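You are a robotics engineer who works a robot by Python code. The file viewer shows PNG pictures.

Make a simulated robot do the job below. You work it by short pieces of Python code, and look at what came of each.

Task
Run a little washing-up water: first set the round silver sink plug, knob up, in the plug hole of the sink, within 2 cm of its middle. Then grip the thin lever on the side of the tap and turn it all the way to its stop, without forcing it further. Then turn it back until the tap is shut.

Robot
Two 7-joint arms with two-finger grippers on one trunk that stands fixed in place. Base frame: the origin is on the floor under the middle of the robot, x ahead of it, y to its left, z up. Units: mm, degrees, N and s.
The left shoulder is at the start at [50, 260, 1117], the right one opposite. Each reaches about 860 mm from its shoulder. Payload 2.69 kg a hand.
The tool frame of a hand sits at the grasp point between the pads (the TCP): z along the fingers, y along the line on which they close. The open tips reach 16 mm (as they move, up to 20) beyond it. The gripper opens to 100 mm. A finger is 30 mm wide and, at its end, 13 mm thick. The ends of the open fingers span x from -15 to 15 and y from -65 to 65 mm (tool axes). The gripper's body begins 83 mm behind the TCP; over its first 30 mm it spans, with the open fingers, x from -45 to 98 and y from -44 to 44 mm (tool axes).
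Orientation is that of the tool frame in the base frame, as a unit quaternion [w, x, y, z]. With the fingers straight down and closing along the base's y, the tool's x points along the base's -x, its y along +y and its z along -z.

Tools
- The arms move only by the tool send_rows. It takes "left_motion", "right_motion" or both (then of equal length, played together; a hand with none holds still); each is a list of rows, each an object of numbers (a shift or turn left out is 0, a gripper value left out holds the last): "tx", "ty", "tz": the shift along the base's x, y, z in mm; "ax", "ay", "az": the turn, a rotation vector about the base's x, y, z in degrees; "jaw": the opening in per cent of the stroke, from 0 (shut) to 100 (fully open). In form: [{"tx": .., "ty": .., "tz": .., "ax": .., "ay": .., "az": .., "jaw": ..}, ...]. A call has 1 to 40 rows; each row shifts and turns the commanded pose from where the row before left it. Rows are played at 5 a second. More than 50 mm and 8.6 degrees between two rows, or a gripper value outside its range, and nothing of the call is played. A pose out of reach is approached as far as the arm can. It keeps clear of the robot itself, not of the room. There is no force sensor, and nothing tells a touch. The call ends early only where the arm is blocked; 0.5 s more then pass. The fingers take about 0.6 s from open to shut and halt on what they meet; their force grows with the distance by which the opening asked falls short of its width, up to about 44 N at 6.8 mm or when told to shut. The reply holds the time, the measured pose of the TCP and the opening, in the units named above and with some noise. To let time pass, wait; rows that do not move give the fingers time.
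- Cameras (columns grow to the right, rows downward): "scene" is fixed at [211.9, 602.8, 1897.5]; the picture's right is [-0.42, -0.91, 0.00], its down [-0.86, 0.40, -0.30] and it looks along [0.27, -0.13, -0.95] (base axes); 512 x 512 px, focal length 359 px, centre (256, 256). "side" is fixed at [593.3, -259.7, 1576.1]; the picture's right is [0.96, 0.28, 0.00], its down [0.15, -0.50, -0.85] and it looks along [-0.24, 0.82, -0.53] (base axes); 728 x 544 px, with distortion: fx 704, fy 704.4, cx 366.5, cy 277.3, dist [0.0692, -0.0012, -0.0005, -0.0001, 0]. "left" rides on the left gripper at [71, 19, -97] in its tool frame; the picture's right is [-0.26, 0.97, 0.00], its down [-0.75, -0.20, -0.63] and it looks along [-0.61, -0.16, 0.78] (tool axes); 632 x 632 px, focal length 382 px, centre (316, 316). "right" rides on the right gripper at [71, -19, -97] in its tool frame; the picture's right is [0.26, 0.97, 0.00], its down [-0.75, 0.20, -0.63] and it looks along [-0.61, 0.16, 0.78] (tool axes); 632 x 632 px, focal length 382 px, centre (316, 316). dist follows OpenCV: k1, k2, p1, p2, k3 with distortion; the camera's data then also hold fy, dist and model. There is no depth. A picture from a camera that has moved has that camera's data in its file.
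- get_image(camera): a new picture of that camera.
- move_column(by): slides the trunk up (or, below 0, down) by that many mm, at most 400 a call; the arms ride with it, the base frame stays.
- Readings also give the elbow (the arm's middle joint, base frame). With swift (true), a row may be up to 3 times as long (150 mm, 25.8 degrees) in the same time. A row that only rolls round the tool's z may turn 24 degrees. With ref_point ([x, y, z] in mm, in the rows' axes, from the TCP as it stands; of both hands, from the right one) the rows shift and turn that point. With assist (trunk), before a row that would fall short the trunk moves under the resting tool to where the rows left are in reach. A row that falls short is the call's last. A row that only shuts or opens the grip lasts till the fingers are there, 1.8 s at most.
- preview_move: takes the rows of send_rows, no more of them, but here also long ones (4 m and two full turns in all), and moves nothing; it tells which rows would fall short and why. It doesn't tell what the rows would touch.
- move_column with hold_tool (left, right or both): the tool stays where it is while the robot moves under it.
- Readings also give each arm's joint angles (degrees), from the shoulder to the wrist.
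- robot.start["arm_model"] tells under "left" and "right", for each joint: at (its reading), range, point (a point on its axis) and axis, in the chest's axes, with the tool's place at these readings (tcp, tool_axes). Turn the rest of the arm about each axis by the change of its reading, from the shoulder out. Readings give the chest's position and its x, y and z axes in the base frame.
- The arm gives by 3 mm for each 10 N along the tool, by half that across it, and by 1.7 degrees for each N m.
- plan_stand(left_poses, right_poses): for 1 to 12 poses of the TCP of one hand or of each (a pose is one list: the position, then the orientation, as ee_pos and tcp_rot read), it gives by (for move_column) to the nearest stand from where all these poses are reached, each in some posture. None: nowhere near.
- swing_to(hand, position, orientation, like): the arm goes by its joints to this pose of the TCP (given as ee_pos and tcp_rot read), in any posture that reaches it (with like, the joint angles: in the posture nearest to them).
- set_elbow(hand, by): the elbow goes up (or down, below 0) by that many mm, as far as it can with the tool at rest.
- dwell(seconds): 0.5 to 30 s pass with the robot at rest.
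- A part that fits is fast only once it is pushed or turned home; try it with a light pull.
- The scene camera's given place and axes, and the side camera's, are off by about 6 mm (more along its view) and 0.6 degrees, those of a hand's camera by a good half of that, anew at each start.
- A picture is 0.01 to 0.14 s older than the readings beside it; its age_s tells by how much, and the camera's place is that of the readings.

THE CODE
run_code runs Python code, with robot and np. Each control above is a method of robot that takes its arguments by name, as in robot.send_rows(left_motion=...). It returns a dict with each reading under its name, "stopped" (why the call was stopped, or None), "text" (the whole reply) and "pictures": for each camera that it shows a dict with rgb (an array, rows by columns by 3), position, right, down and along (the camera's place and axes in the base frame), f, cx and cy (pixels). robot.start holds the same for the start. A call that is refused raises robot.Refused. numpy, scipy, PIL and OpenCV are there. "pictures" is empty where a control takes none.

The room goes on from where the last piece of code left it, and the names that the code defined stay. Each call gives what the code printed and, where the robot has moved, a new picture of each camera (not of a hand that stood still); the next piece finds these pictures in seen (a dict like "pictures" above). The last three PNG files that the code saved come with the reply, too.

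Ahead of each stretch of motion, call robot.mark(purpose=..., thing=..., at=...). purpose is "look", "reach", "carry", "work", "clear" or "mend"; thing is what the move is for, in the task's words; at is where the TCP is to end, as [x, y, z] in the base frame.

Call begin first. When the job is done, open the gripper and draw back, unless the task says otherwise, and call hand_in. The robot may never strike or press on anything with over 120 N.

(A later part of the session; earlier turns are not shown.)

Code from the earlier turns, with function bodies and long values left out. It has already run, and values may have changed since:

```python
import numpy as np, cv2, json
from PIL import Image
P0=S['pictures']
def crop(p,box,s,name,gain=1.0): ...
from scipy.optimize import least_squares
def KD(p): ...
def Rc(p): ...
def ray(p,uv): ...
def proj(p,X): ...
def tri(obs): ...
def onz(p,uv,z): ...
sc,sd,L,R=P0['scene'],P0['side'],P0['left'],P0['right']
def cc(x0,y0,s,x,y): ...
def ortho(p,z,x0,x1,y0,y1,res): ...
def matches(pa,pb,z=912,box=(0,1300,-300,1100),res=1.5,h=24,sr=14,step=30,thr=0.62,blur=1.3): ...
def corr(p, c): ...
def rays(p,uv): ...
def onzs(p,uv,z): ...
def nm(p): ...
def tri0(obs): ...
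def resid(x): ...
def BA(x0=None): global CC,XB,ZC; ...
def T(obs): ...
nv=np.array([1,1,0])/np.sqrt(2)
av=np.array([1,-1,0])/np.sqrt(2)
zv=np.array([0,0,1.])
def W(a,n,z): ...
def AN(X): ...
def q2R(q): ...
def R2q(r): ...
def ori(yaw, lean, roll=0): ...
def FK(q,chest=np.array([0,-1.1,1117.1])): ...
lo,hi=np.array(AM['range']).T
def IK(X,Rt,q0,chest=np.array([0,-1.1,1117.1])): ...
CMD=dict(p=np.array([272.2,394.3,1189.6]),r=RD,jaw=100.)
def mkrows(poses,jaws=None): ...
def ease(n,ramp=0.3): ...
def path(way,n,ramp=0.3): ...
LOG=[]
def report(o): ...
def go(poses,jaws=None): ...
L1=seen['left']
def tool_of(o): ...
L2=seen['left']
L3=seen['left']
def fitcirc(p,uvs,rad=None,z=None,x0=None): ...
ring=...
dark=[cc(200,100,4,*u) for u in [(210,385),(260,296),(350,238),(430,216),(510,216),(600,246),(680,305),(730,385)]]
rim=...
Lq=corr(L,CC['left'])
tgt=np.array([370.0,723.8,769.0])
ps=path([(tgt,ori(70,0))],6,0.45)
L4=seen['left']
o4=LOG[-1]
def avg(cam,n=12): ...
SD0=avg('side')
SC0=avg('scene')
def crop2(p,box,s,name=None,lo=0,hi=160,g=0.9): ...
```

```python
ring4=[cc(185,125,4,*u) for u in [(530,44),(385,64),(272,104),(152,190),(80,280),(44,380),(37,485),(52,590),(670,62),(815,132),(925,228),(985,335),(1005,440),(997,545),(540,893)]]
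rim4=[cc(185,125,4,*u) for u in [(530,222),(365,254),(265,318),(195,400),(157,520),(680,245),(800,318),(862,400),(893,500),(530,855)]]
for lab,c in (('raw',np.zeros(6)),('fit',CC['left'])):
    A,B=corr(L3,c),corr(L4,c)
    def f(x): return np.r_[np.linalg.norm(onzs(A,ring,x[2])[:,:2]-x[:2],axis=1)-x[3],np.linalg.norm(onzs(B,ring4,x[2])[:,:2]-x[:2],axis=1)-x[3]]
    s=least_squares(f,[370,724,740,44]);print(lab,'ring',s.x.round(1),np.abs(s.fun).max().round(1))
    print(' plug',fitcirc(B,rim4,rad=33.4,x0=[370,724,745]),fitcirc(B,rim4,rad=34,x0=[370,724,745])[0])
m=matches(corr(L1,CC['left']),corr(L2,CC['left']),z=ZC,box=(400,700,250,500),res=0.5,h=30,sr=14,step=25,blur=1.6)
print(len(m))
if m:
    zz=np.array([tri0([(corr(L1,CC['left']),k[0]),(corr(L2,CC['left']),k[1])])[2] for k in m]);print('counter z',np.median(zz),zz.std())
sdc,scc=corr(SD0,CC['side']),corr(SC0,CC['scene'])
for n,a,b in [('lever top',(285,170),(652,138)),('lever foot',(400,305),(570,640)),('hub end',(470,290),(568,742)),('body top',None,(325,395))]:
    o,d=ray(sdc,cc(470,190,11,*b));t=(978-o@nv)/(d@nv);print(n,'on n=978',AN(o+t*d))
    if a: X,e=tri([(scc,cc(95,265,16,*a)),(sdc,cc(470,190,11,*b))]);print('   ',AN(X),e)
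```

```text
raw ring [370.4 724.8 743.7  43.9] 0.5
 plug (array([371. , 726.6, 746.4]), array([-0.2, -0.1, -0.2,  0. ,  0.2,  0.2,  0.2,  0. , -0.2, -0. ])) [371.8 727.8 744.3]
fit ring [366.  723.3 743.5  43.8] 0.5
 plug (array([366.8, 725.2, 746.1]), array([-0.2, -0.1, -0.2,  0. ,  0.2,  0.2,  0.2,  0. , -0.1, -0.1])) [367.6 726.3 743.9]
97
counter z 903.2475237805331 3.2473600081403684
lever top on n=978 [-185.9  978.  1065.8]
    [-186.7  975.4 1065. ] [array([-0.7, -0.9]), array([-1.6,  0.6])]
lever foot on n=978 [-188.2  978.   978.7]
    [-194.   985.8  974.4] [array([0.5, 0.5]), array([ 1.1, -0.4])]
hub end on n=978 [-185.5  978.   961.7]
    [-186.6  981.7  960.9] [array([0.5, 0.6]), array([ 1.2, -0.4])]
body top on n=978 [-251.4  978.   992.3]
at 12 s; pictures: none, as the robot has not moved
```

```python
CH=np.array([0.1,0.3,1115.6])
def IKe(X,Rt,q0,ez=None,w=0.3):
    def f(q):
        p,r,pts=FK(q,CH);return np.r_[p-X,(r*Rt.inv()).as_rotvec()*300,(q-q0)*0.003,[(pts[3][2]-ez)*w*0.1] if ez else []]
    s=least_squares(f,np.clip(q0,lo+2.1,hi-2.1),bounds=(lo+2,hi-2));return s.x,np.abs(s.fun[:6]).max()
HUB=W(-187,978,961.5)
G=HUB+85*zv
qn=np.array(o4['left_joint angles'])
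print(AN(FK(qn,CH)[2][3]),AN(o4['left_elbow']))
for roll in (0,180):
  for lean in (45,60,75):
    for ez in (1100,1180,1250):
        r=ori(57,lean,roll);best=[]
        for q0 in ([0,100,-10,65,-110,40,-100],[0,100,-10,65,-110,40,80],[0,100,-10,65,40,-40,100],[0,100,-10,65,40,-40,-80]):
            q,e=IKe(G,r,np.array(q0,float),ez)
            if e<0.5 and not any(np.abs(q-b).max()<5 for b in best): best.append(q)
        print(roll,lean,ez,[(list(b.round().astype(int)),AN(FK(b,CH)[2][3]).round().tolist()) for b in best].__repr__().replace('np.int64',''))
```

```text
[-339.6  469.1 1013.1] [-341.5  465.3 1012.4]
0 45 1100 [([(-64), (116), (57), (42), (-103), (55), (-140)], [-248.0, 529.0, 1176.0]), ([(-64), (116), (57), (42), (77), (-55), (40)], [-248.0, 529.0, 1176.0]), ([(80), (62), (-46), (42), (38), (-69), (30)], [-233.0, 539.0, 1099.0])]
0 45 1180 [([(-62), (117), (52), (42), (-100), (54), (-139)], [-246.0, 528.0, 1181.0]), ([(-62), (117), (52), (42), (80), (-54), (41)], [-246.0, 528.0, 1181.0]), ([(117), (64), (-125), (42), (79), (-54), (40)], [-247.0, 529.0, 1178.0])]
0 45 1250 [([(-51), (135), (-12), (42), (-38), (35), (-150)], [-180.0, 521.0, 1247.0]), ([(-51), (135), (-11), (42), (140), (-35), (31)], [-182.0, 521.0, 1246.0]), ([(124), (60), (-145), (42), (91), (-49), (41)], [-238.0, 526.0, 1200.0])]
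0 60 1100 [([(-64), (108), (58), (59), (-130), (48), (-117)], [-289.0, 516.0, 1157.0]), ([(-64), (108), (58), (59), (50), (-48), (63)], [-289.0, 516.0, 1157.0]), ([(77), (73), (-64), (59), (36), (-56), (52)], [-288.0, 519.0, 1099.0])]
0 60 1180 [([(-53), (111), (39), (59), (-124), (44), (-113)], [-283.0, 514.0, 1181.0]), ([(-53), (111), (39), (59), (56), (-44), (67)], [-283.0, 514.0, 1181.0]), ([(126), (69), (-139), (59), (55), (-45), (66)], [-284.0, 514.0, 1178.0])]
0 60 1250 [([(-42), (127), (-2), (59), (-103), (28), (-101)], [-229.0, 511.0, 1250.0]), ([(-42), (127), (-2), (59), (77), (-28), (79)], [-230.0, 511.0, 1250.0]), ([(129), (68), (-145), (59), (57), (-43), (68)], [-281.0, 514.0, 1187.0])]
0 75 1100 [([(-64), (105), (51), (67), (-157), (45), (-92)], [-304.0, 510.0, 1148.0]), ([(76), (77), (-75), (67), (17), (-48), (76)], [-309.0, 508.0, 1099.0]), ([(-64), (105), (52), (67), (23), (-45), (88)], [-304.0, 510.0, 1148.0])]
0 75 1180 [([(-50), (110), (28), (67), (-153), (42), (-83)], [-292.0, 510.0, 1180.0]), ([(126), (72), (-145), (67), (26), (-43), (94)], [-297.0, 510.0, 1169.0]), ([(-50), (110), (28), (67), (27), (-42), (97)], [-292.0, 510.0, 1180.0])]
0 75 1250 [([(-43), (128), (-8), (67), (-147), (32), (-55)], [-224.0, 512.0, 1250.0]), ([(126), (72), (-145), (67), (26), (-43), (94)], [-297.0, 510.0, 1169.0]), ([(-43), (128), (-8), (67), (33), (-32), (125)], [-224.0, 512.0, 1250.0])]
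180 45 1100 [([(80), (62), (-46), (42), (-142), (69), (30)], [-233.0, 539.0, 1099.0]), ([(-64), (116), (57), (42), (-103), (55), (40)], [-248.0, 529.0, 1176.0]), ([(89), (27), (67), (42), (-64), (-60), (170)], [-63.0, 539.0, 1117.0]), ([(-64), (116), (57), (42), (77), (-55), (-140)], [-248.0, 529.0, 1176.0])]
180 45 1180 [([(117), (64), (-126), (42), (-101), (54), (40)], [-247.0, 529.0, 1178.0]), ([(-62), (117), (52), (42), (-100), (54), (41)], [-246.0, 528.0, 1181.0]), ([(103), (25), (96), (42), (-97), (-47), (167)], [-59.0, 531.0, 1178.0]), ([(-62), (117), (52), (42), (80), (-54), (-139)], [-246.0, 528.0, 1181.0])]
180 45 1250 [([(124), (60), (-145), (42), (-89), (49), (41)], [-238.0, 526.0, 1200.0]), ([(-51), (135), (-12), (42), (-38), (35), (30)], [-179.0, 521.0, 1247.0]), ([(110), (26), (110), (42), (-117), (-41), (170)], [-71.0, 528.0, 1207.0]), ([(-51), (135), (-11), (42), (141), (-35), (-149)], [-182.0, 521.0, 1246.0])]
180 60 1100 [([(77), (73), (-64), (59), (-144), (56), (52)], [-287.0, 519.0, 1099.0]), ([(-64), (108), (58), (59), (-130), (48), (62)], [-289.0, 516.0, 1157.0]), ([(86), (17), (78), (59), (-57), (-43), (154)], [-11.0, 520.0, 1099.0]), ([(-64), (108), (58), (59), (50), (-48), (-118)], [-289.0, 516.0, 1157.0])]
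180 60 1180 [([(126), (69), (-139), (59), (-125), (45), (66)], [-284.0, 514.0, 1178.0]), ([(-53), (111), (39), (59), (-124), (44), (67)], [-283.0, 514.0, 1181.0]), ([(103), (17), (102), (59), (-77), (-28), (143)], [-15.0, 515.0, 1179.0]), ([(-53), (111), (39), (59), (56), (-44), (-113)], [-283.0, 514.0, 1181.0])]
180 60 1250 [([(129), (68), (-145), (59), (-123), (43), (68)], [-281.0, 514.0, 1187.0]), ([(-42), (127), (-2), (59), (-103), (28), (79)], [-229.0, 511.0, 1250.0]), ([(119), (24), (126), (59), (-110), (-11), (147)], [-65.0, 511.0, 1247.0]), ([(-42), (127), (-2), (59), (77), (-28), (-102)], [-230.0, 511.0, 1250.0])]
180 75 1100 [([(81), (77), (-82), (67), (-162), (48), (77)], [-309.0, 508.0, 1105.0]), ([(-64), (105), (52), (67), (-157), (45), (88)], [-304.0, 510.0, 1148.0]), ([(87), (12), (89), (67), (-33), (-26), (124)], [14.0, 507.0, 1100.0]), ([(-64), (105), (52), (67), (23), (-45), (-92)], [-304.0, 510.0, 1148.0])]
180 75 1180 [([(126), (72), (-145), (67), (-154), (43), (94)], [-297.0, 510.0, 1169.0]), ([(-50), (110), (28), (67), (-153), (42), (97)], [-292.0, 510.0, 1180.0]), ([(103), (15), (110), (67), (-22), (-18), (85)], [-2.0, 509.0, 1180.0]), ([(-50), (110), (28), (67), (27), (-42), (-83)], [-292.0, 510.0, 1180.0])]
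180 75 1250 [([(126), (72), (-145), (67), (-154), (43), (94)], [-297.0, 510.0, 1169.0]), ([(-43), (128), (-8), (67), (-147), (32), (125)], [-224.0, 512.0, 1250.0]), ([(119), (24), (134), (67), (13), (-17), (19)], [-68.0, 511.0, 1248.0]), ([(-43), (128), (-8), (67), (33), (-32), (-55)], [-224.0, 512.0, 1250.0])]
at 12 s; pictures: none, as the robot has not moved
```

```python
spout=np.array([W(-250,787,z) for z in np.arange(1109,1180,8)]+[W(-250,882-95*np.cos(t),1162+95*np.sin(t)) for t in np.linspace(0,np.pi,30)]+[W(-250,978,z) for z in np.arange(990,1165,8)])
def segd(P,a,b):
    d=b-a;t=np.clip((P-a)@d/(d@d),0,1);return np.linalg.norm(P-a-t[:,None]*d,axis=1).min()
def sim(ps,q):
    q=np.array(q,float)
    for p,r in ps:
        q,e=IK(p,r,q,CH);pts=FK(q,CH)[2]
        print(AN(p).round(),'hand',round(segd(spout,p-83*r.apply([0,0,1]),pts[5])),'fore',round(segd(spout,pts[5],pts[3])),'elb',AN(pts[3]).round(),q.round(),round(e,1))
PRE=W(-174,915,1042)
way=[(W(-246,774,805),ori(69,2)),(W(-205,800,868),ori(64,18)),(W(-180,858,965),ori(59,40)),(PRE,ori(57,55))]
ps=path(way,16,0.25)
print(robot.preview_move(left_motion=mkrows(ps))['text'],max(np.linalg.norm([r['ax'],r['ay'],r['az']]) for r in mkrows(ps)))
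sim(ps,o4['left_joint angles'])
```

```text
every row is in reach 6.65704193602385
[-250.  773.  773.] hand 132 fore 132 elb [-342.  468. 1016.] [  11.   72.   -8.   61. -107.   84. -135.] 0.0
[-249.  773.  783.] hand 122 fore 122 elb [-345.  468. 1022.] [  10.   73.   -8.   63. -106.   85. -134.] 0.0
[-247.  774.  800.] hand 106 fore 106 elb [-351.  467. 1032.] [   8.   75.   -6.   65. -106.   85. -133.] 0.0
[-240.  777.  821.] hand 89 fore 89 elb [-356.  467. 1045.] [   6.   77.   -5.   70. -106.   84. -131.] 0.0
[-224.  786.  842.] hand 84 fore 84 elb [-358.  467. 1054.] [   6.   79.   -5.   75. -109.   82. -127.] 0.0
[-208.  797.  863.] hand 91 fore 91 elb [-357.  469. 1057.] [   9.   79.   -6.   79. -114.   81. -124.] 0.0
[-198.  809.  885.] hand 98 fore 98 elb [-355.  471. 1060.] [  12.   80.   -7.   82. -119.   81. -123.] 0.0
[-191.  822.  908.] hand 102 fore 104 elb [-352.  474. 1060.] [  15.   80.   -8.   83. -124.   81. -123.] 0.0
[-186.  836.  931.] hand 103 fore 109 elb [-349.  476. 1059.] [  19.   79.   -9.   84. -129.   80. -124.] 0.0
[-182.  851.  954.] hand 101 fore 114 elb [-343.  480. 1056.] [  23.   78.  -11.   84. -134.   80. -125.] 0.0
[-178.  866.  976.] hand 99 fore 117 elb [-336.  485. 1053.] [  28.   76.  -12.   83. -138.   79. -126.] 0.0
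[-176.  881.  999.] hand 98 fore 117 elb [-327.  490. 1049.] [  32.   75.  -13.   82. -143.   78. -128.] 0.0
[-174.  896. 1018.] hand 98 fore 116 elb [-318.  495. 1047.] [  36.   73.  -15.   80. -147.   76. -130.] 0.0
[-174.  906. 1031.] hand 100 fore 114 elb [-311.  499. 1046.] [  39.   72.  -16.   79. -149.   75. -132.] 0.0
[-174.  913. 1039.] hand 101 fore 113 elb [-307.  501. 1045.] [  41.   71.  -16.   78. -151.   74. -133.] 0.0
[-174.  915. 1042.] hand 101 fore 112 elb [-306.  502. 1045.] [  42.   71.  -16.   77. -151.   74. -133.] 0.0
at 12 s; pictures: scene, side
```

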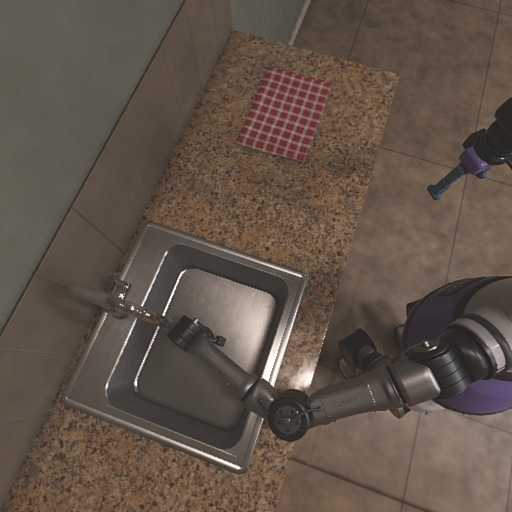

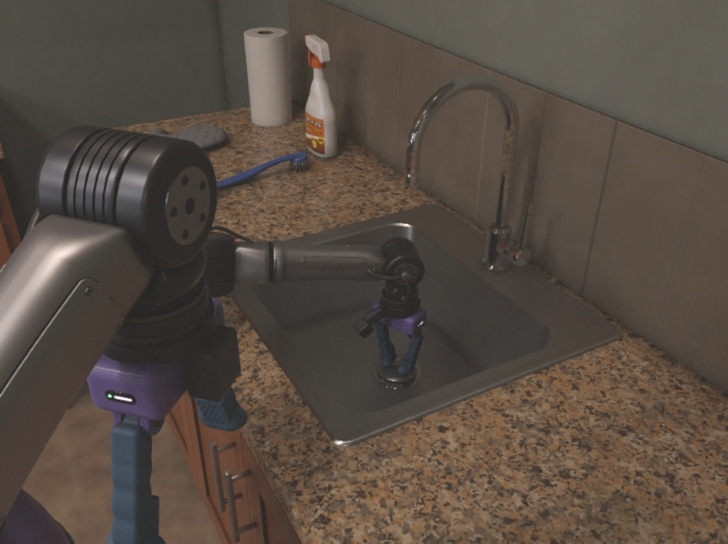

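```python
robot.mark(purpose='clear',thing='sink plug',at=W(-245,774,803).tolist())
way=[(W(-245,774,803),ori(69,2)),(W(-198,797,860),ori(64,18)),(W(-178,858,963),ori(59,40)),(PRE,ori(57,55))]
ps=path(way,17,0.25)
here=(CMD['p'].copy(),CMD['r'])
o=go([here],[42])
robot.mark(purpose='reach',thing='thin lever on the side of the tap',at=PRE.tolist())
o=go(ps)
```

```text
t 13.0 stopped None pos [370.3 725.7 767.6] AN [-251.3  775.   767.6] err(a,n,z) [-1.1  1.6 -1.4] rot err [ 0.02  0.11 -0.11] gap 42.1
  q [11.7, 71.4, -8.9, 60.3, -107.6, 83.9, -135.6] elbow [-339.   467.8 1015. ] chest [0.1, 0.3, 1115.6]
t 16.8 stopped None pos [ 523.1  770.9 1041.7] AN [-175.2  915.  1041.7] err(a,n,z) [-1.2 -0.  -0.3] rot err [ 0.03  0.13 -0.11] gap 42.1
  q [42.5, 71.6, -17.4, 77.0, -150.9, 73.7, -132.9] elbow [-304.3  504.3 1045.5] chest [1.1, 0.3, 1115.5]
at 17 s; pictures: scene, left, side
```

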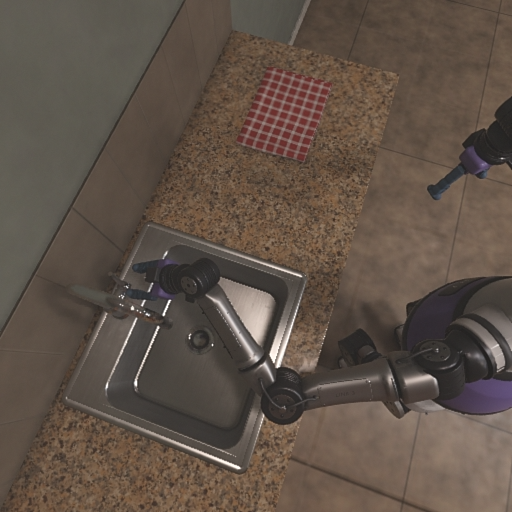

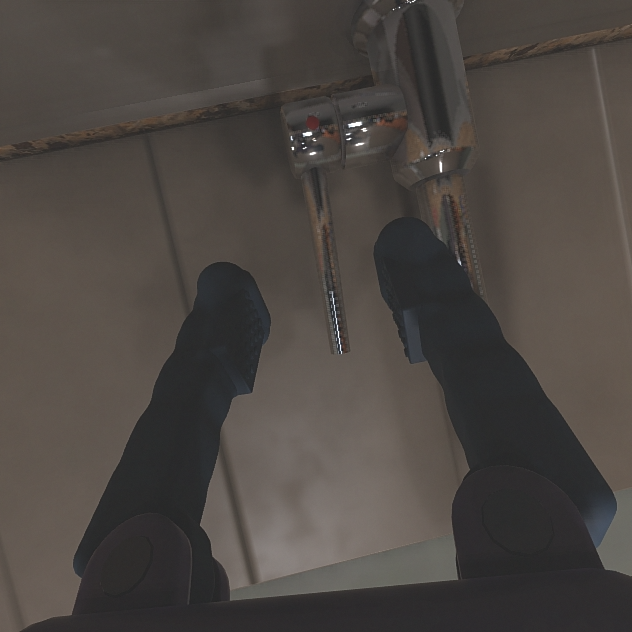

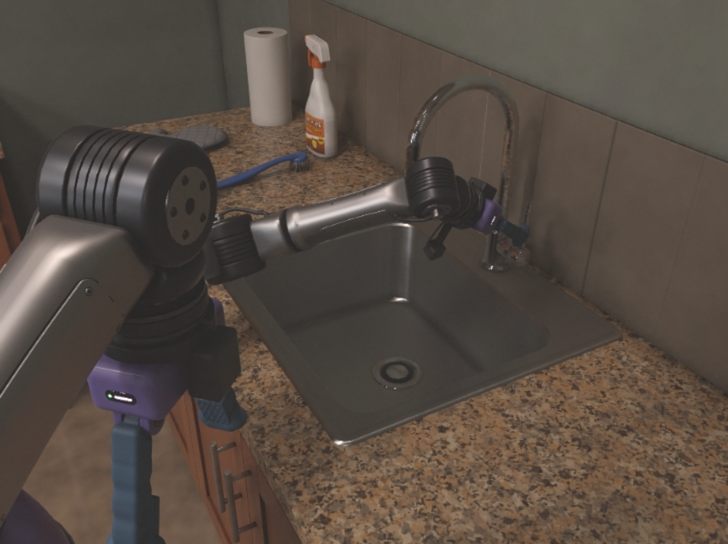

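```python
L5=seen['left'];o5=LOG[-1]
SD1=avg('side');SC1=avg('scene')
A=crop2(P0['side'],(365,345,430,400),9,None,20,150);B=crop2(SD1,(365,345,430,400),9,None,20,150)
Image.fromarray(np.hstack([A,B])).save('a.png')
A=crop2(P0['scene'],(180,320,220,360),14,None,20,170);B=crop2(SC1,(180,320,220,360),14,None,20,170)
Image.fromarray(np.hstack([A,B])).save('b.png')
L5a=avg('left',6)
im=crop2(L5a,(260,0,500,370),3,None,10,170)
Image.fromarray(im[::-1,::-1]).save('c.png')
```

```text
at 17 s; pictures: a.png, b.png, c.png
```

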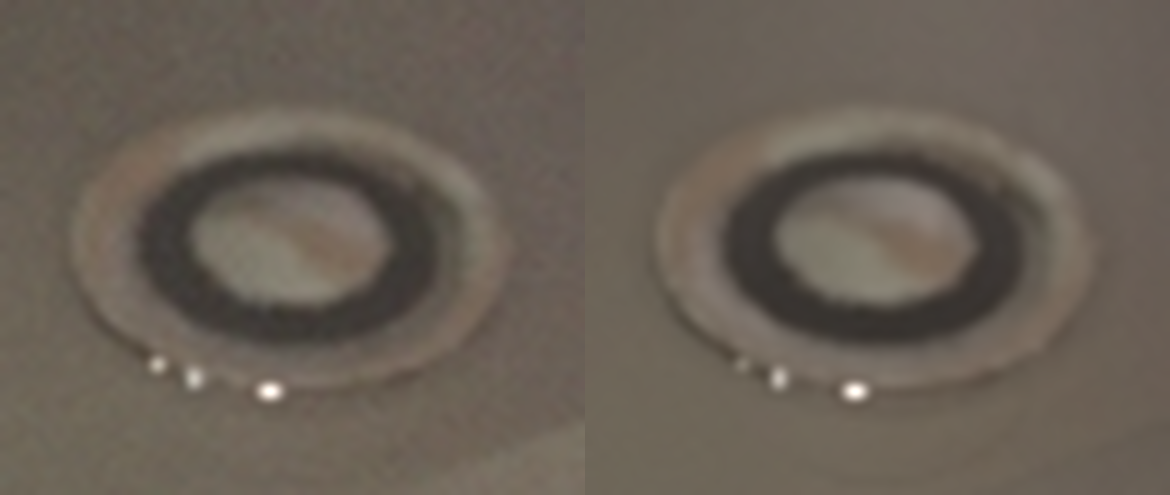

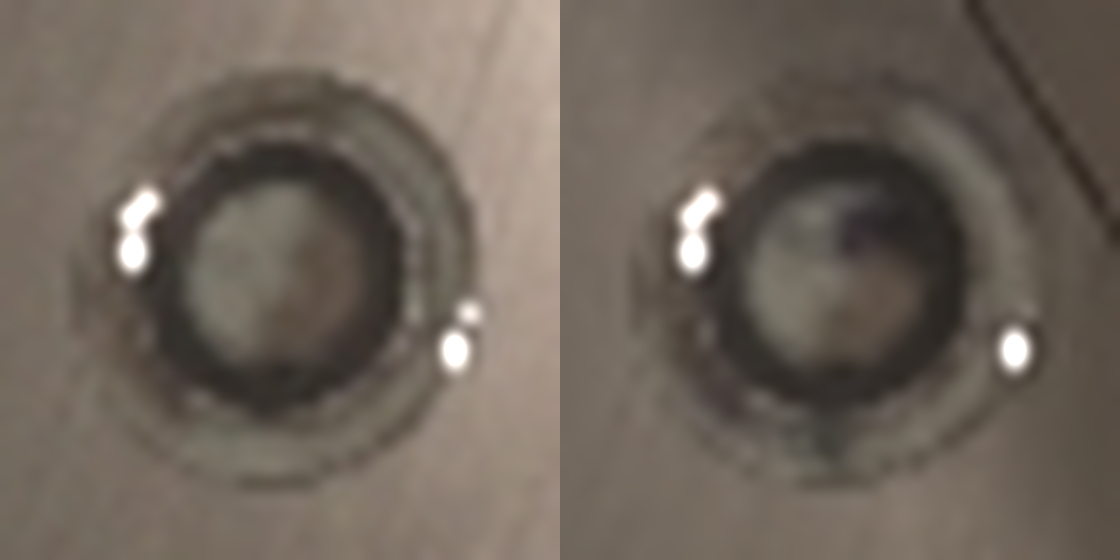

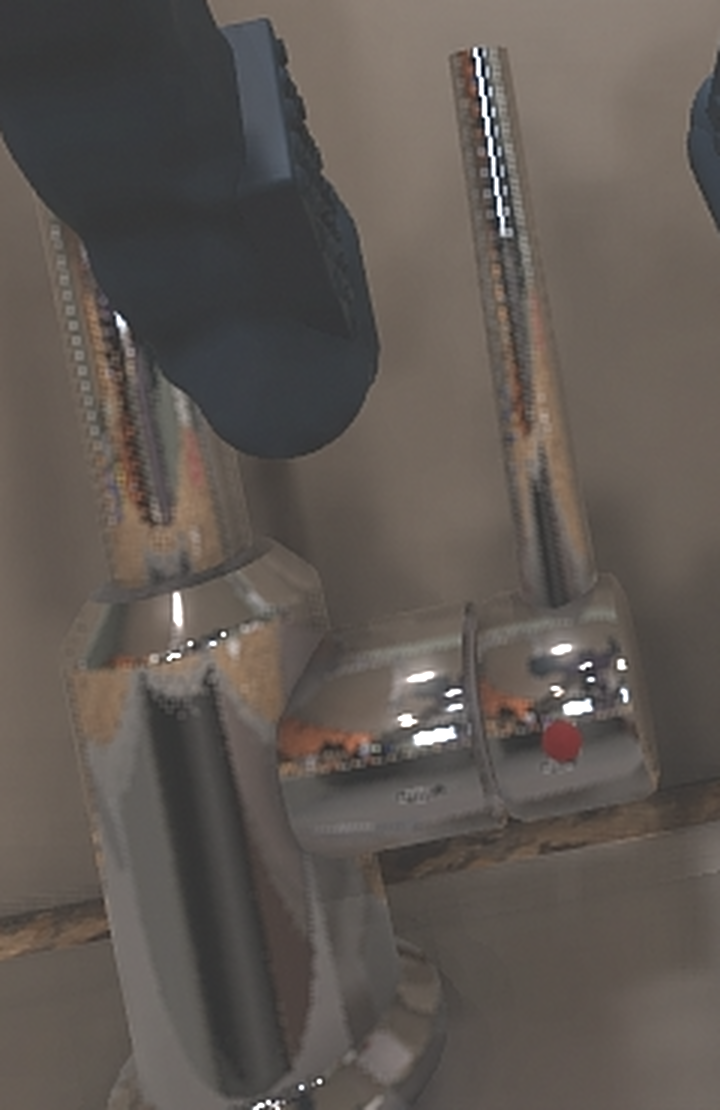

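```python
print([list(o['pictures'].keys()) for o in LOG])
print(LOG[-2]['text'])
crop2(SC1,(55,200,335,490),4,'a.png',10,170)
crop2(SD1,(190,130,640,480),3,'b.png',10,150)
d=np.abs(SD1['rgb']-P0['side']['rgb'].astype(np.float32)).mean(2)
d2=np.abs(SC1['rgb']-P0['scene']['rgb'].astype(np.float32)).mean(2)
C=np.zeros((544,728+512),np.uint8);C[:,:728]=np.clip(d*6,0,255);C[:512,728:]=np.clip(d2*5,0,255);Image.fromarray(C).save('c.png')
```

```text
[[], [], [], [], [], []]
t: 13.0
left_ee_pos: [370.3, 725.7, 767.6]
left_tcp_rot: [0.0, -0.573, 0.82, 0.001]
left_finger_gap: 42.1
left_joint angles: [11.7, 71.4, -8.9, 60.3, -107.6, 83.9, -135.6]
left_elbow: [91.1, 570.5, 1015.0]
right_ee_pos: [375.6, 35.4, 1208.3]
right_tcp_rot: [0.0, 0.001, 1.0, 0.0]
right_finger_gap: 100.0
right_joint angles: [118.0, 2.1, -70.7, 78.2, -64.4, 113.4, -93.6]
right_elbow: [340.2, -255.3, 1278.2]
left joints allow a turn about the tool's z of: [30.0, -330.0]
trunk travel left (down, up): [-175.0, 148.0]
chest position: [0.1, 0.3, 1115.6]
chest axes: [[1.0, 0.0, 0.0], [0.0, 1.0, -0.0001], [0.0, 0.0001, 1.0]]
at 17 s; pictures: a.png, b.png, c.png
```

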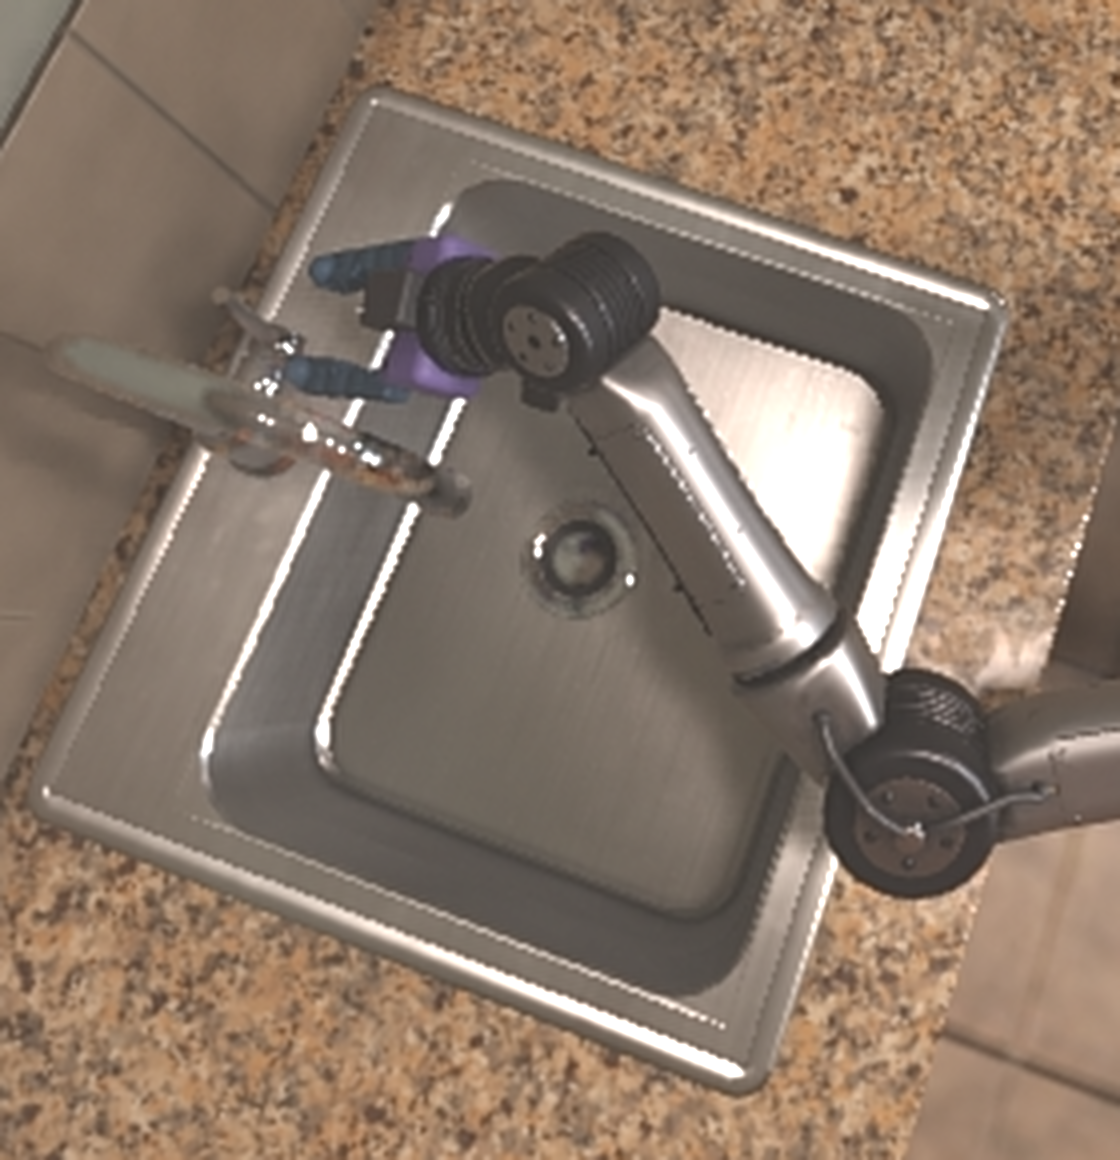

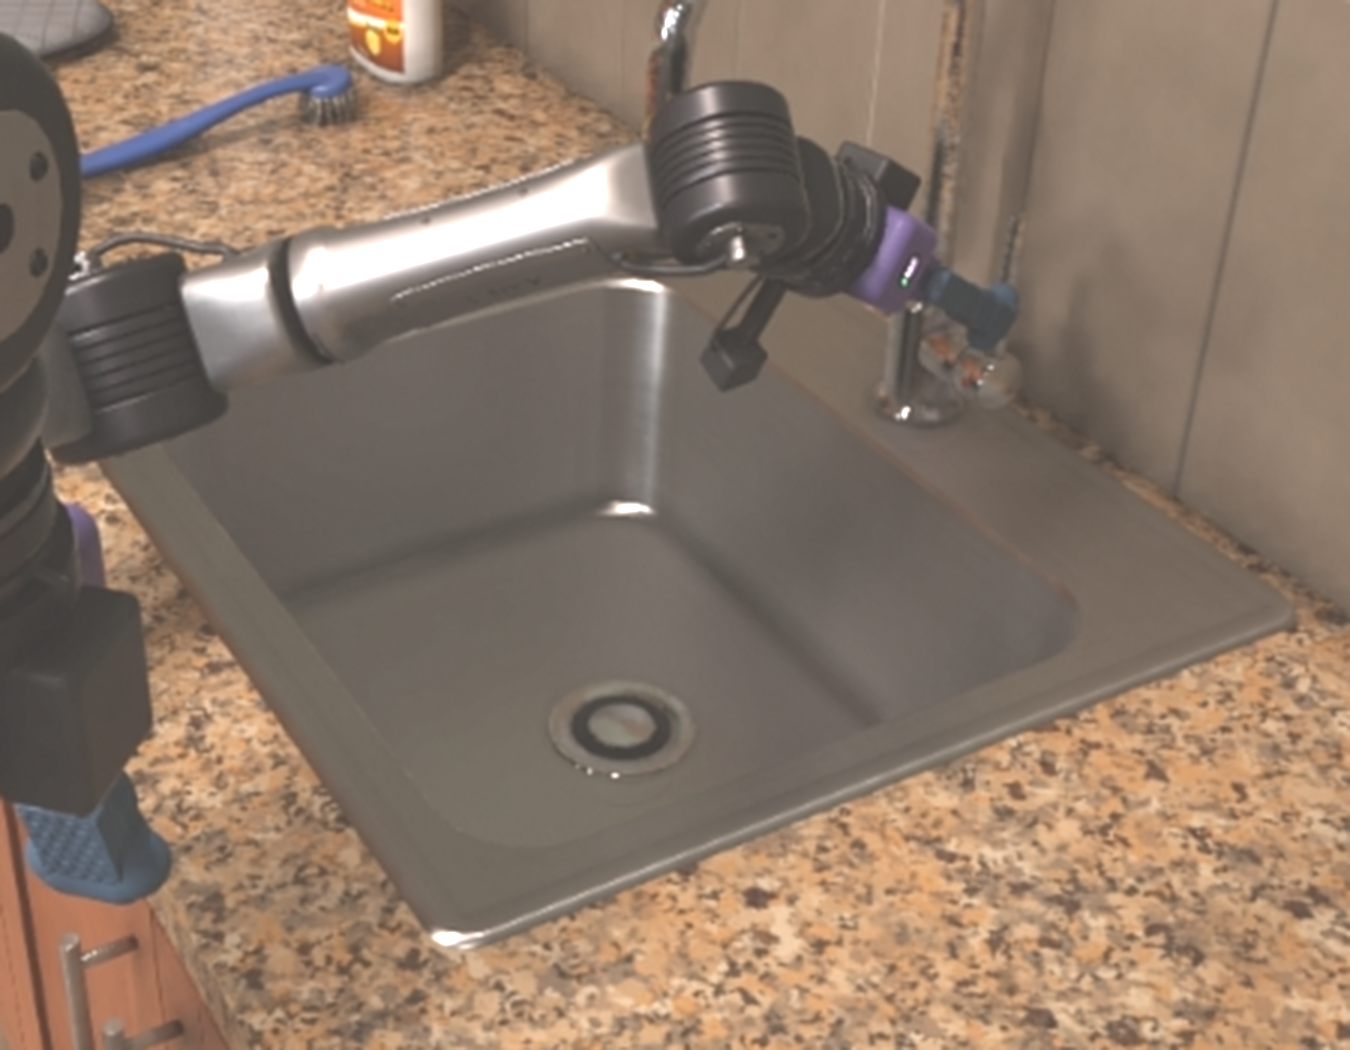

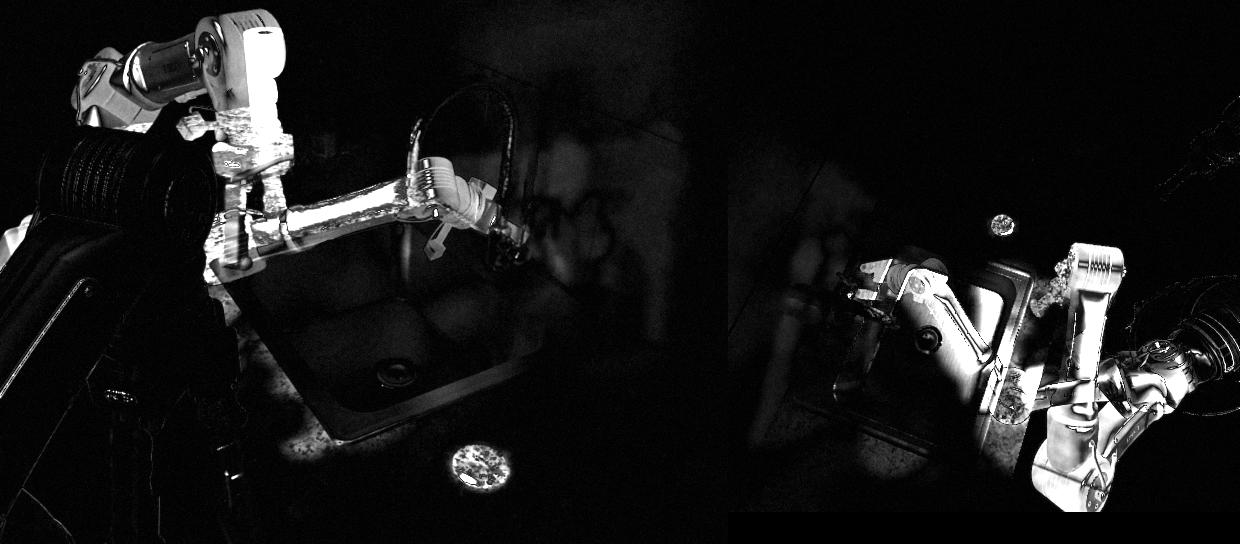

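```python
def orthoAN(p,z,a0=-520,a1=20,n0=520,n1=980,res=0.8):
    A_,N_=np.meshgrid(np.arange(a0,a1,res),np.arange(n1,n0,-res))
    Pw=A_.reshape(-1,1)*av+N_.reshape(-1,1)*nv+z*zv
    uv=proj(p,Pw)-0.5
    im=cv2.remap(p['rgb'].astype(np.float32),uv[:,0].reshape(A_.shape).astype(np.float32),uv[:,1].reshape(A_.shape).astype(np.float32),cv2.INTER_CUBIC)
    return (np.clip((im-10)/150,0,1)*255).astype(np.uint8)
Image.fromarray(np.hstack([orthoAN(corr(SC1,CC['scene']),744),orthoAN(corr(SD1,CC['side']),744)])).save('a.png')
crop2(SD1,(300,290,560,430),5,'b.png',35,95,1.0)
crop2(L5a,(0,0,632,200),2,'c.png',10,120)
```

```text
at 17 s; pictures: a.png, b.png, c.png
```

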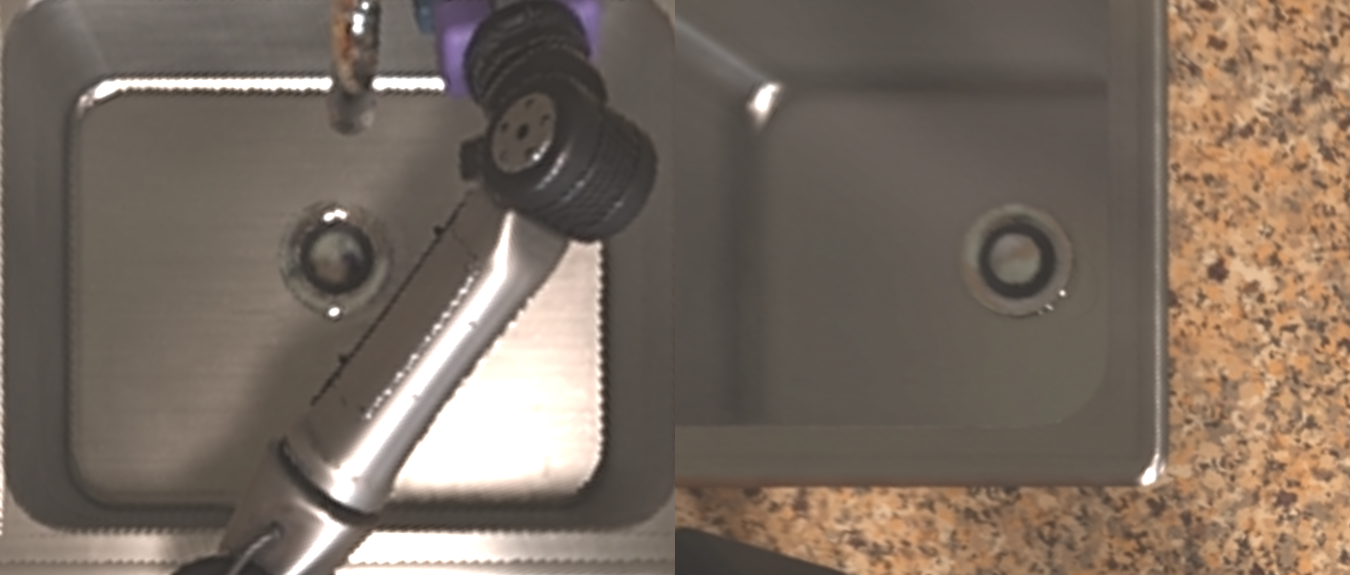

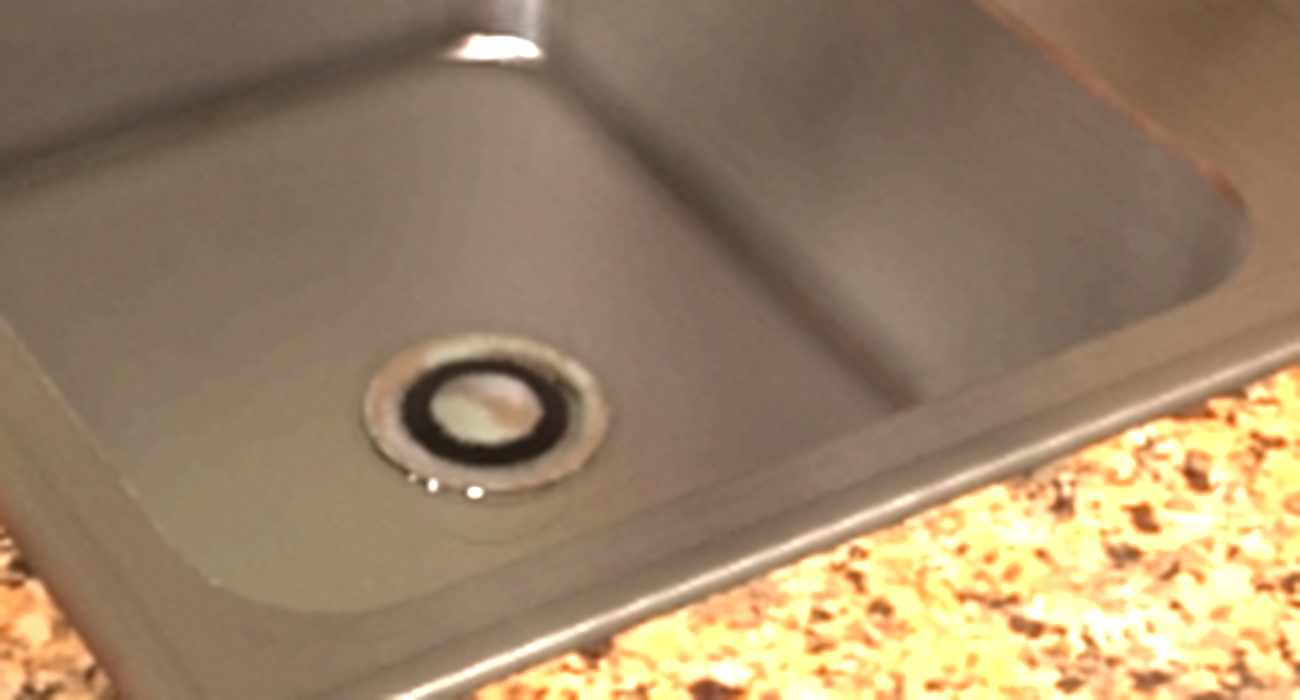

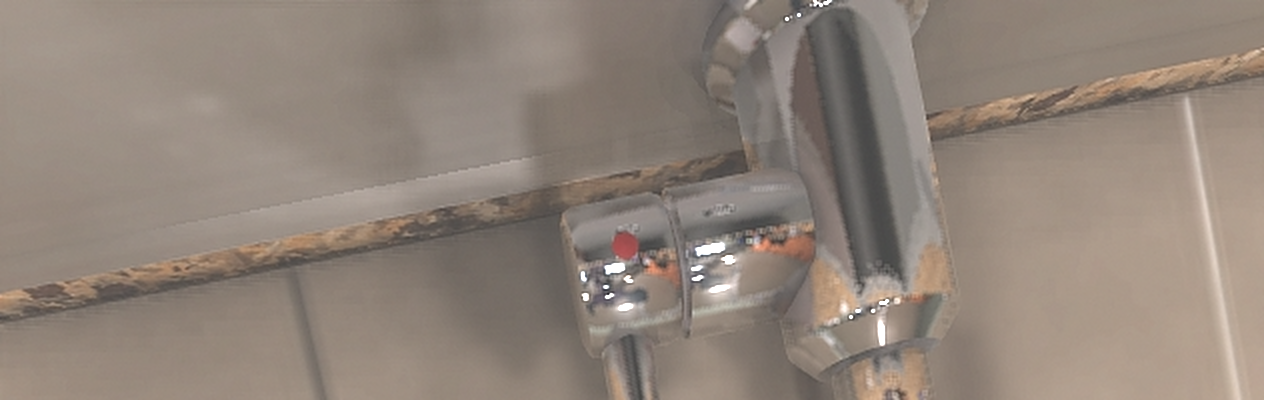

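```python
im=crop2(L5a,(275,80,415,180),9,None,20,130);Image.fromarray(im[::-1,::-1]).save('a.png')
A=crop2(SD0,(360,340,440,410),8,None,35,110);B=crop2(SD1,(360,340,440,410),8,None,35,110)
Image.fromarray(np.hstack([A,B])).save('b.png')
Rn=robot.get_image(camera='right')['pictures']['right'];Image.fromarray(Rn['rgb']).save('c.png')
```

```text
at 17 s; pictures: a.png, b.png, c.png
```

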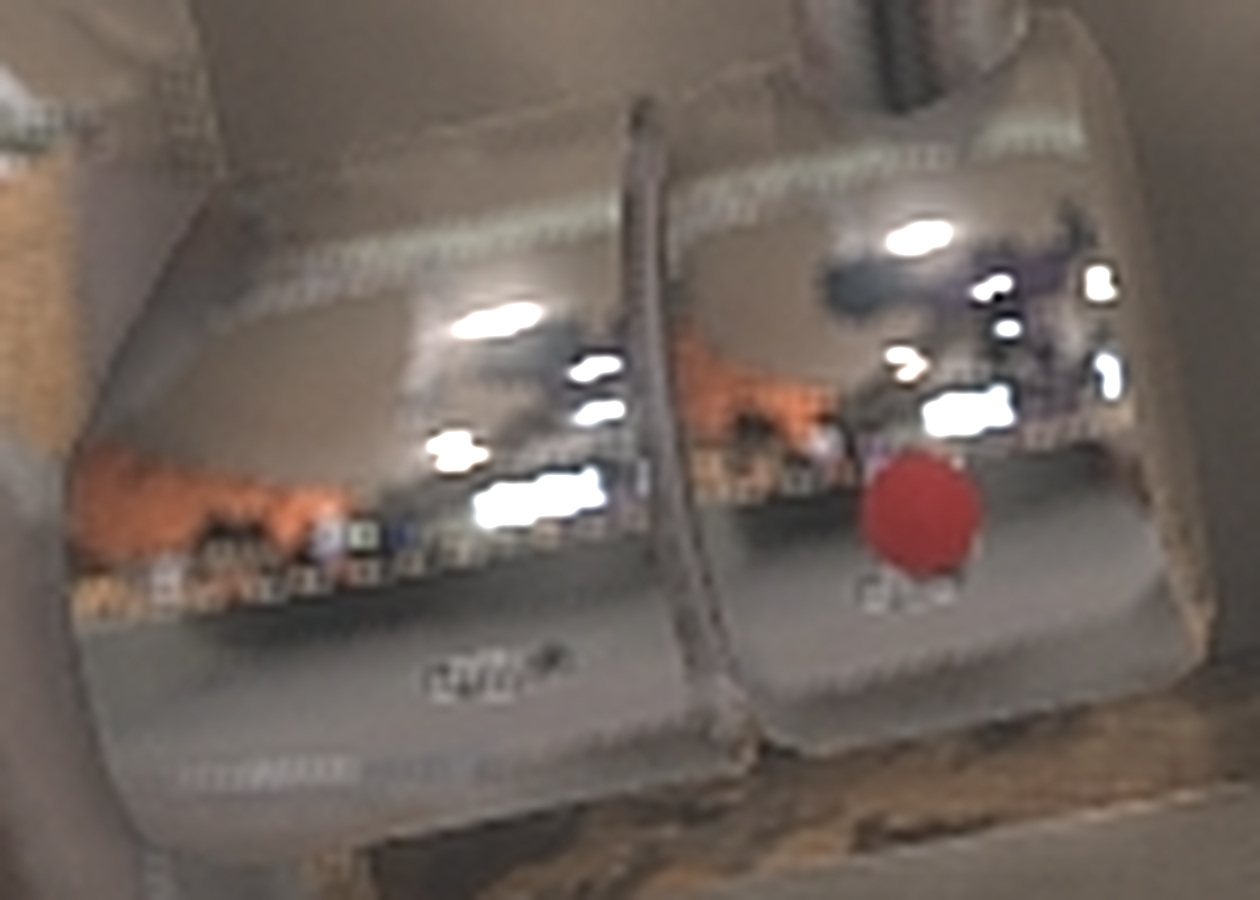

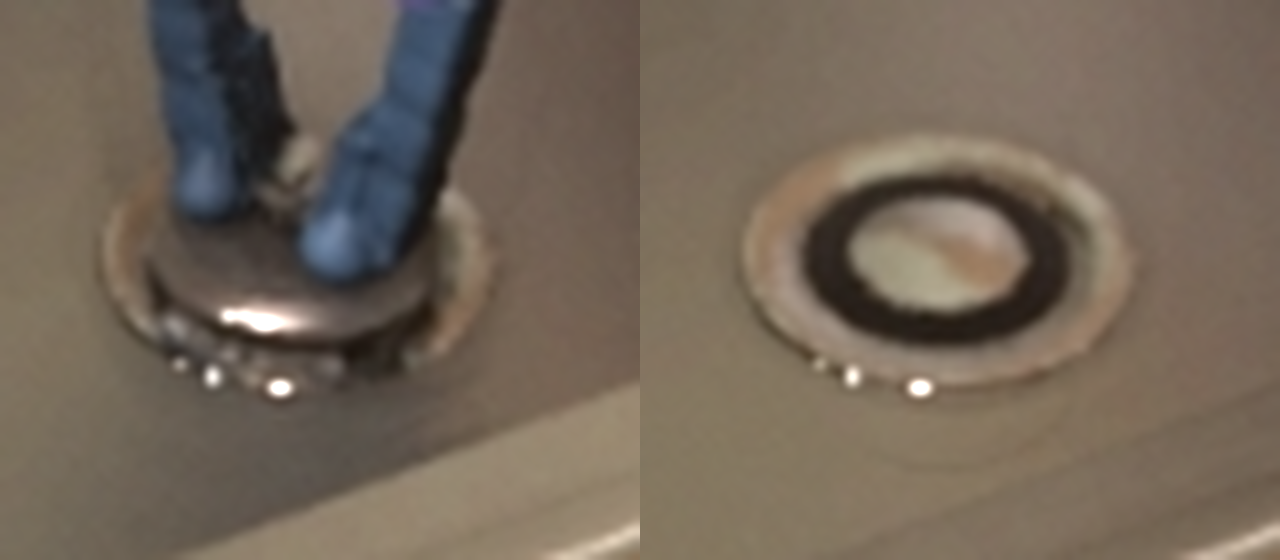

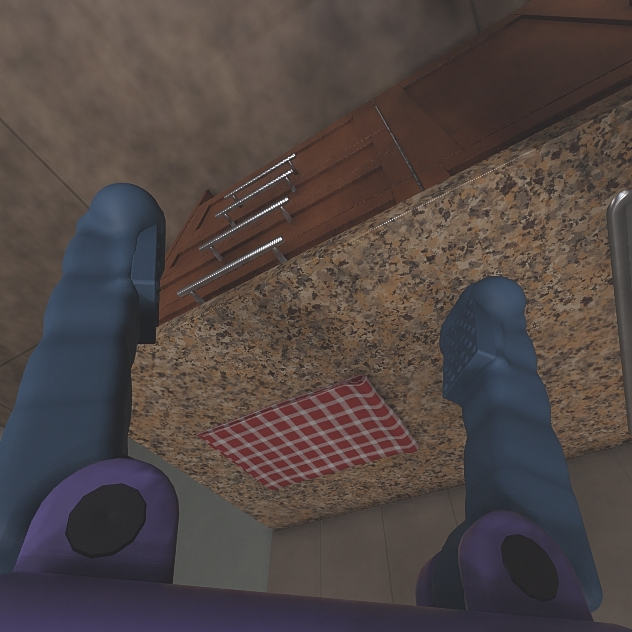

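```python
tgt=W(-140,775,885)
way=[(W(-165,850,975),ori(59,36)),(tgt,ori(64,0))]
ps=path(way,12,0.25)
print(robot.preview_move(left_motion=mkrows(ps))['text'],max(np.linalg.norm([r['ax'],r['ay'],r['az']]) for r in mkrows(ps)))
sim(ps,o5['left_joint angles'])
robot.mark(purpose='mend',thing='sink plug',at=tgt.tolist())
o=go(ps)
```

```text
every row is in reach 7.312535165371037
[-174.  912. 1039.] hand 101 fore 113 elb [-309.  501. 1048.] [  42.   72.  -17.   78. -150.   74. -132.] 0.0
[-173.  903. 1030.] hand 100 fore 115 elb [-313.  498. 1049.] [  40.   73.  -17.   79. -148.   76. -131.] 0.0
[-172.  888. 1016.] hand 100 fore 119 elb [-319.  495. 1050.] [  37.   74.  -16.   81. -145.   78. -130.] 0.0
[-169.  871.  998.] hand 102 fore 122 elb [-324.  492. 1051.] [  35.   75.  -15.   82. -140.   82. -129.] 0.0
[-166.  855.  981.] hand 106 fore 123 elb [-325.  491. 1050.] [  34.   75.  -14.   83. -136.   85. -128.] 0.0
[-162.  840.  963.] hand 111 fore 123 elb [-324.  491. 1046.] [  33.   74.  -14.   82. -133.   88. -128.] 0.0
[-158.  824.  946.] hand 115 fore 121 elb [-320.  492. 1041.] [  33.   73.  -14.   81. -129.   92. -128.] 0.0
[-154.  810.  928.] hand 117 fore 117 elb [-314.  494. 1035.] [  34.   71.  -14.   79. -125.   96. -128.] 0.0
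[-149.  795.  911.] hand 116 fore 112 elb [-306.  496. 1027.] [  35.   69.  -14.   76. -122.   99. -128.] 0.0
[-144.  784.  897.] hand 114 fore 108 elb [-297.  499. 1020.] [  36.   67.  -14.   73. -120.  103. -129.] 0.0
[-141.  777.  888.] hand 113 fore 107 elb [-291.  501. 1016.] [  37.   66.  -14.   71. -118.  105. -129.] 0.0
[-140.  775.  885.] hand 112 fore 106 elb [-289.  501. 1015.] [  37.   66.  -14.   70. -118.  105. -129.] 0.0
t 19.5 stopped None pos [449.1 648.4 885. ] AN [-140.9  776.   885. ] err(a,n,z) [-0.9  1.   0. ] rot err [ 0.   -0.    0.27] gap 42.1
  q [36.4, 65.0, -13.2, 69.6, -118.7, 105.4, -129.4] elbow [-286.   499.6 1013.4] chest [0.5, -0.1, 1117.5]
at 20 s; pictures: scene, left, side
```

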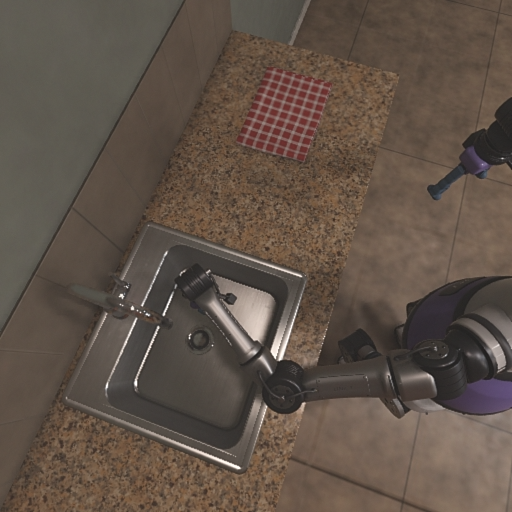

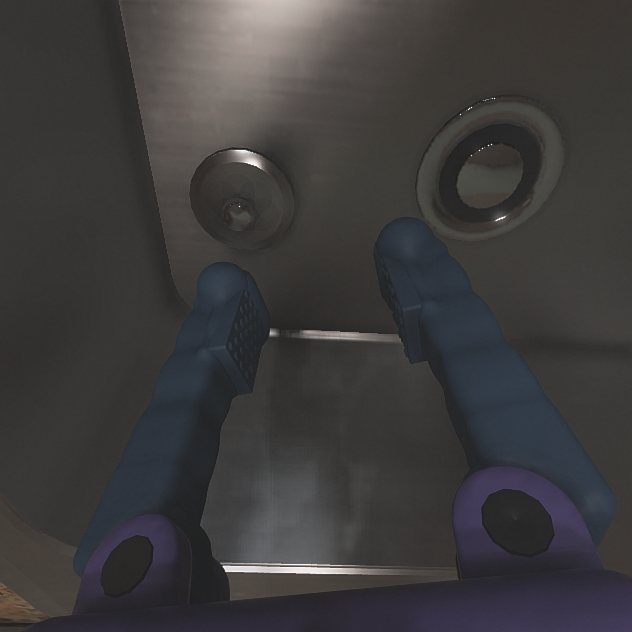

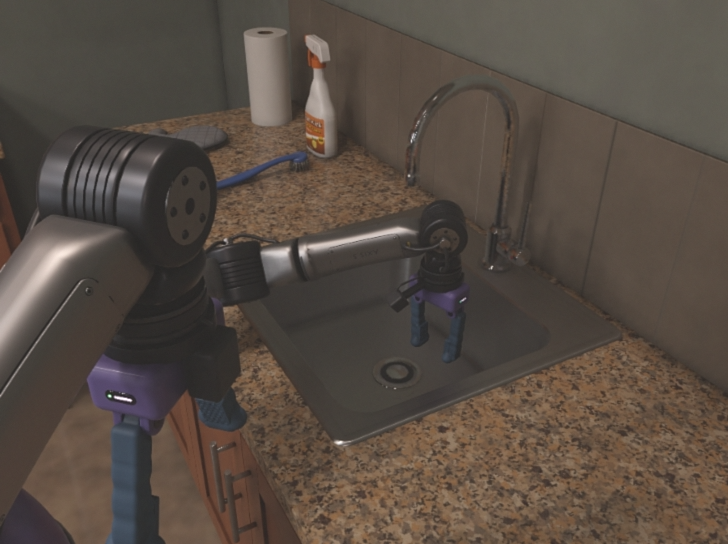

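```python
L6=avg('left',4);o6=LOG[-1]
crop2(L6,(175,135,315,265),8,'a.png',10,130)
crop2(L6,(400,80,580,255),6,'b.png',10,130)
crop2(L6,(0,0,632,632),2,'c.png',10,110)
```

```text
at 20 s; pictures: a.png, b.png, c.png
```

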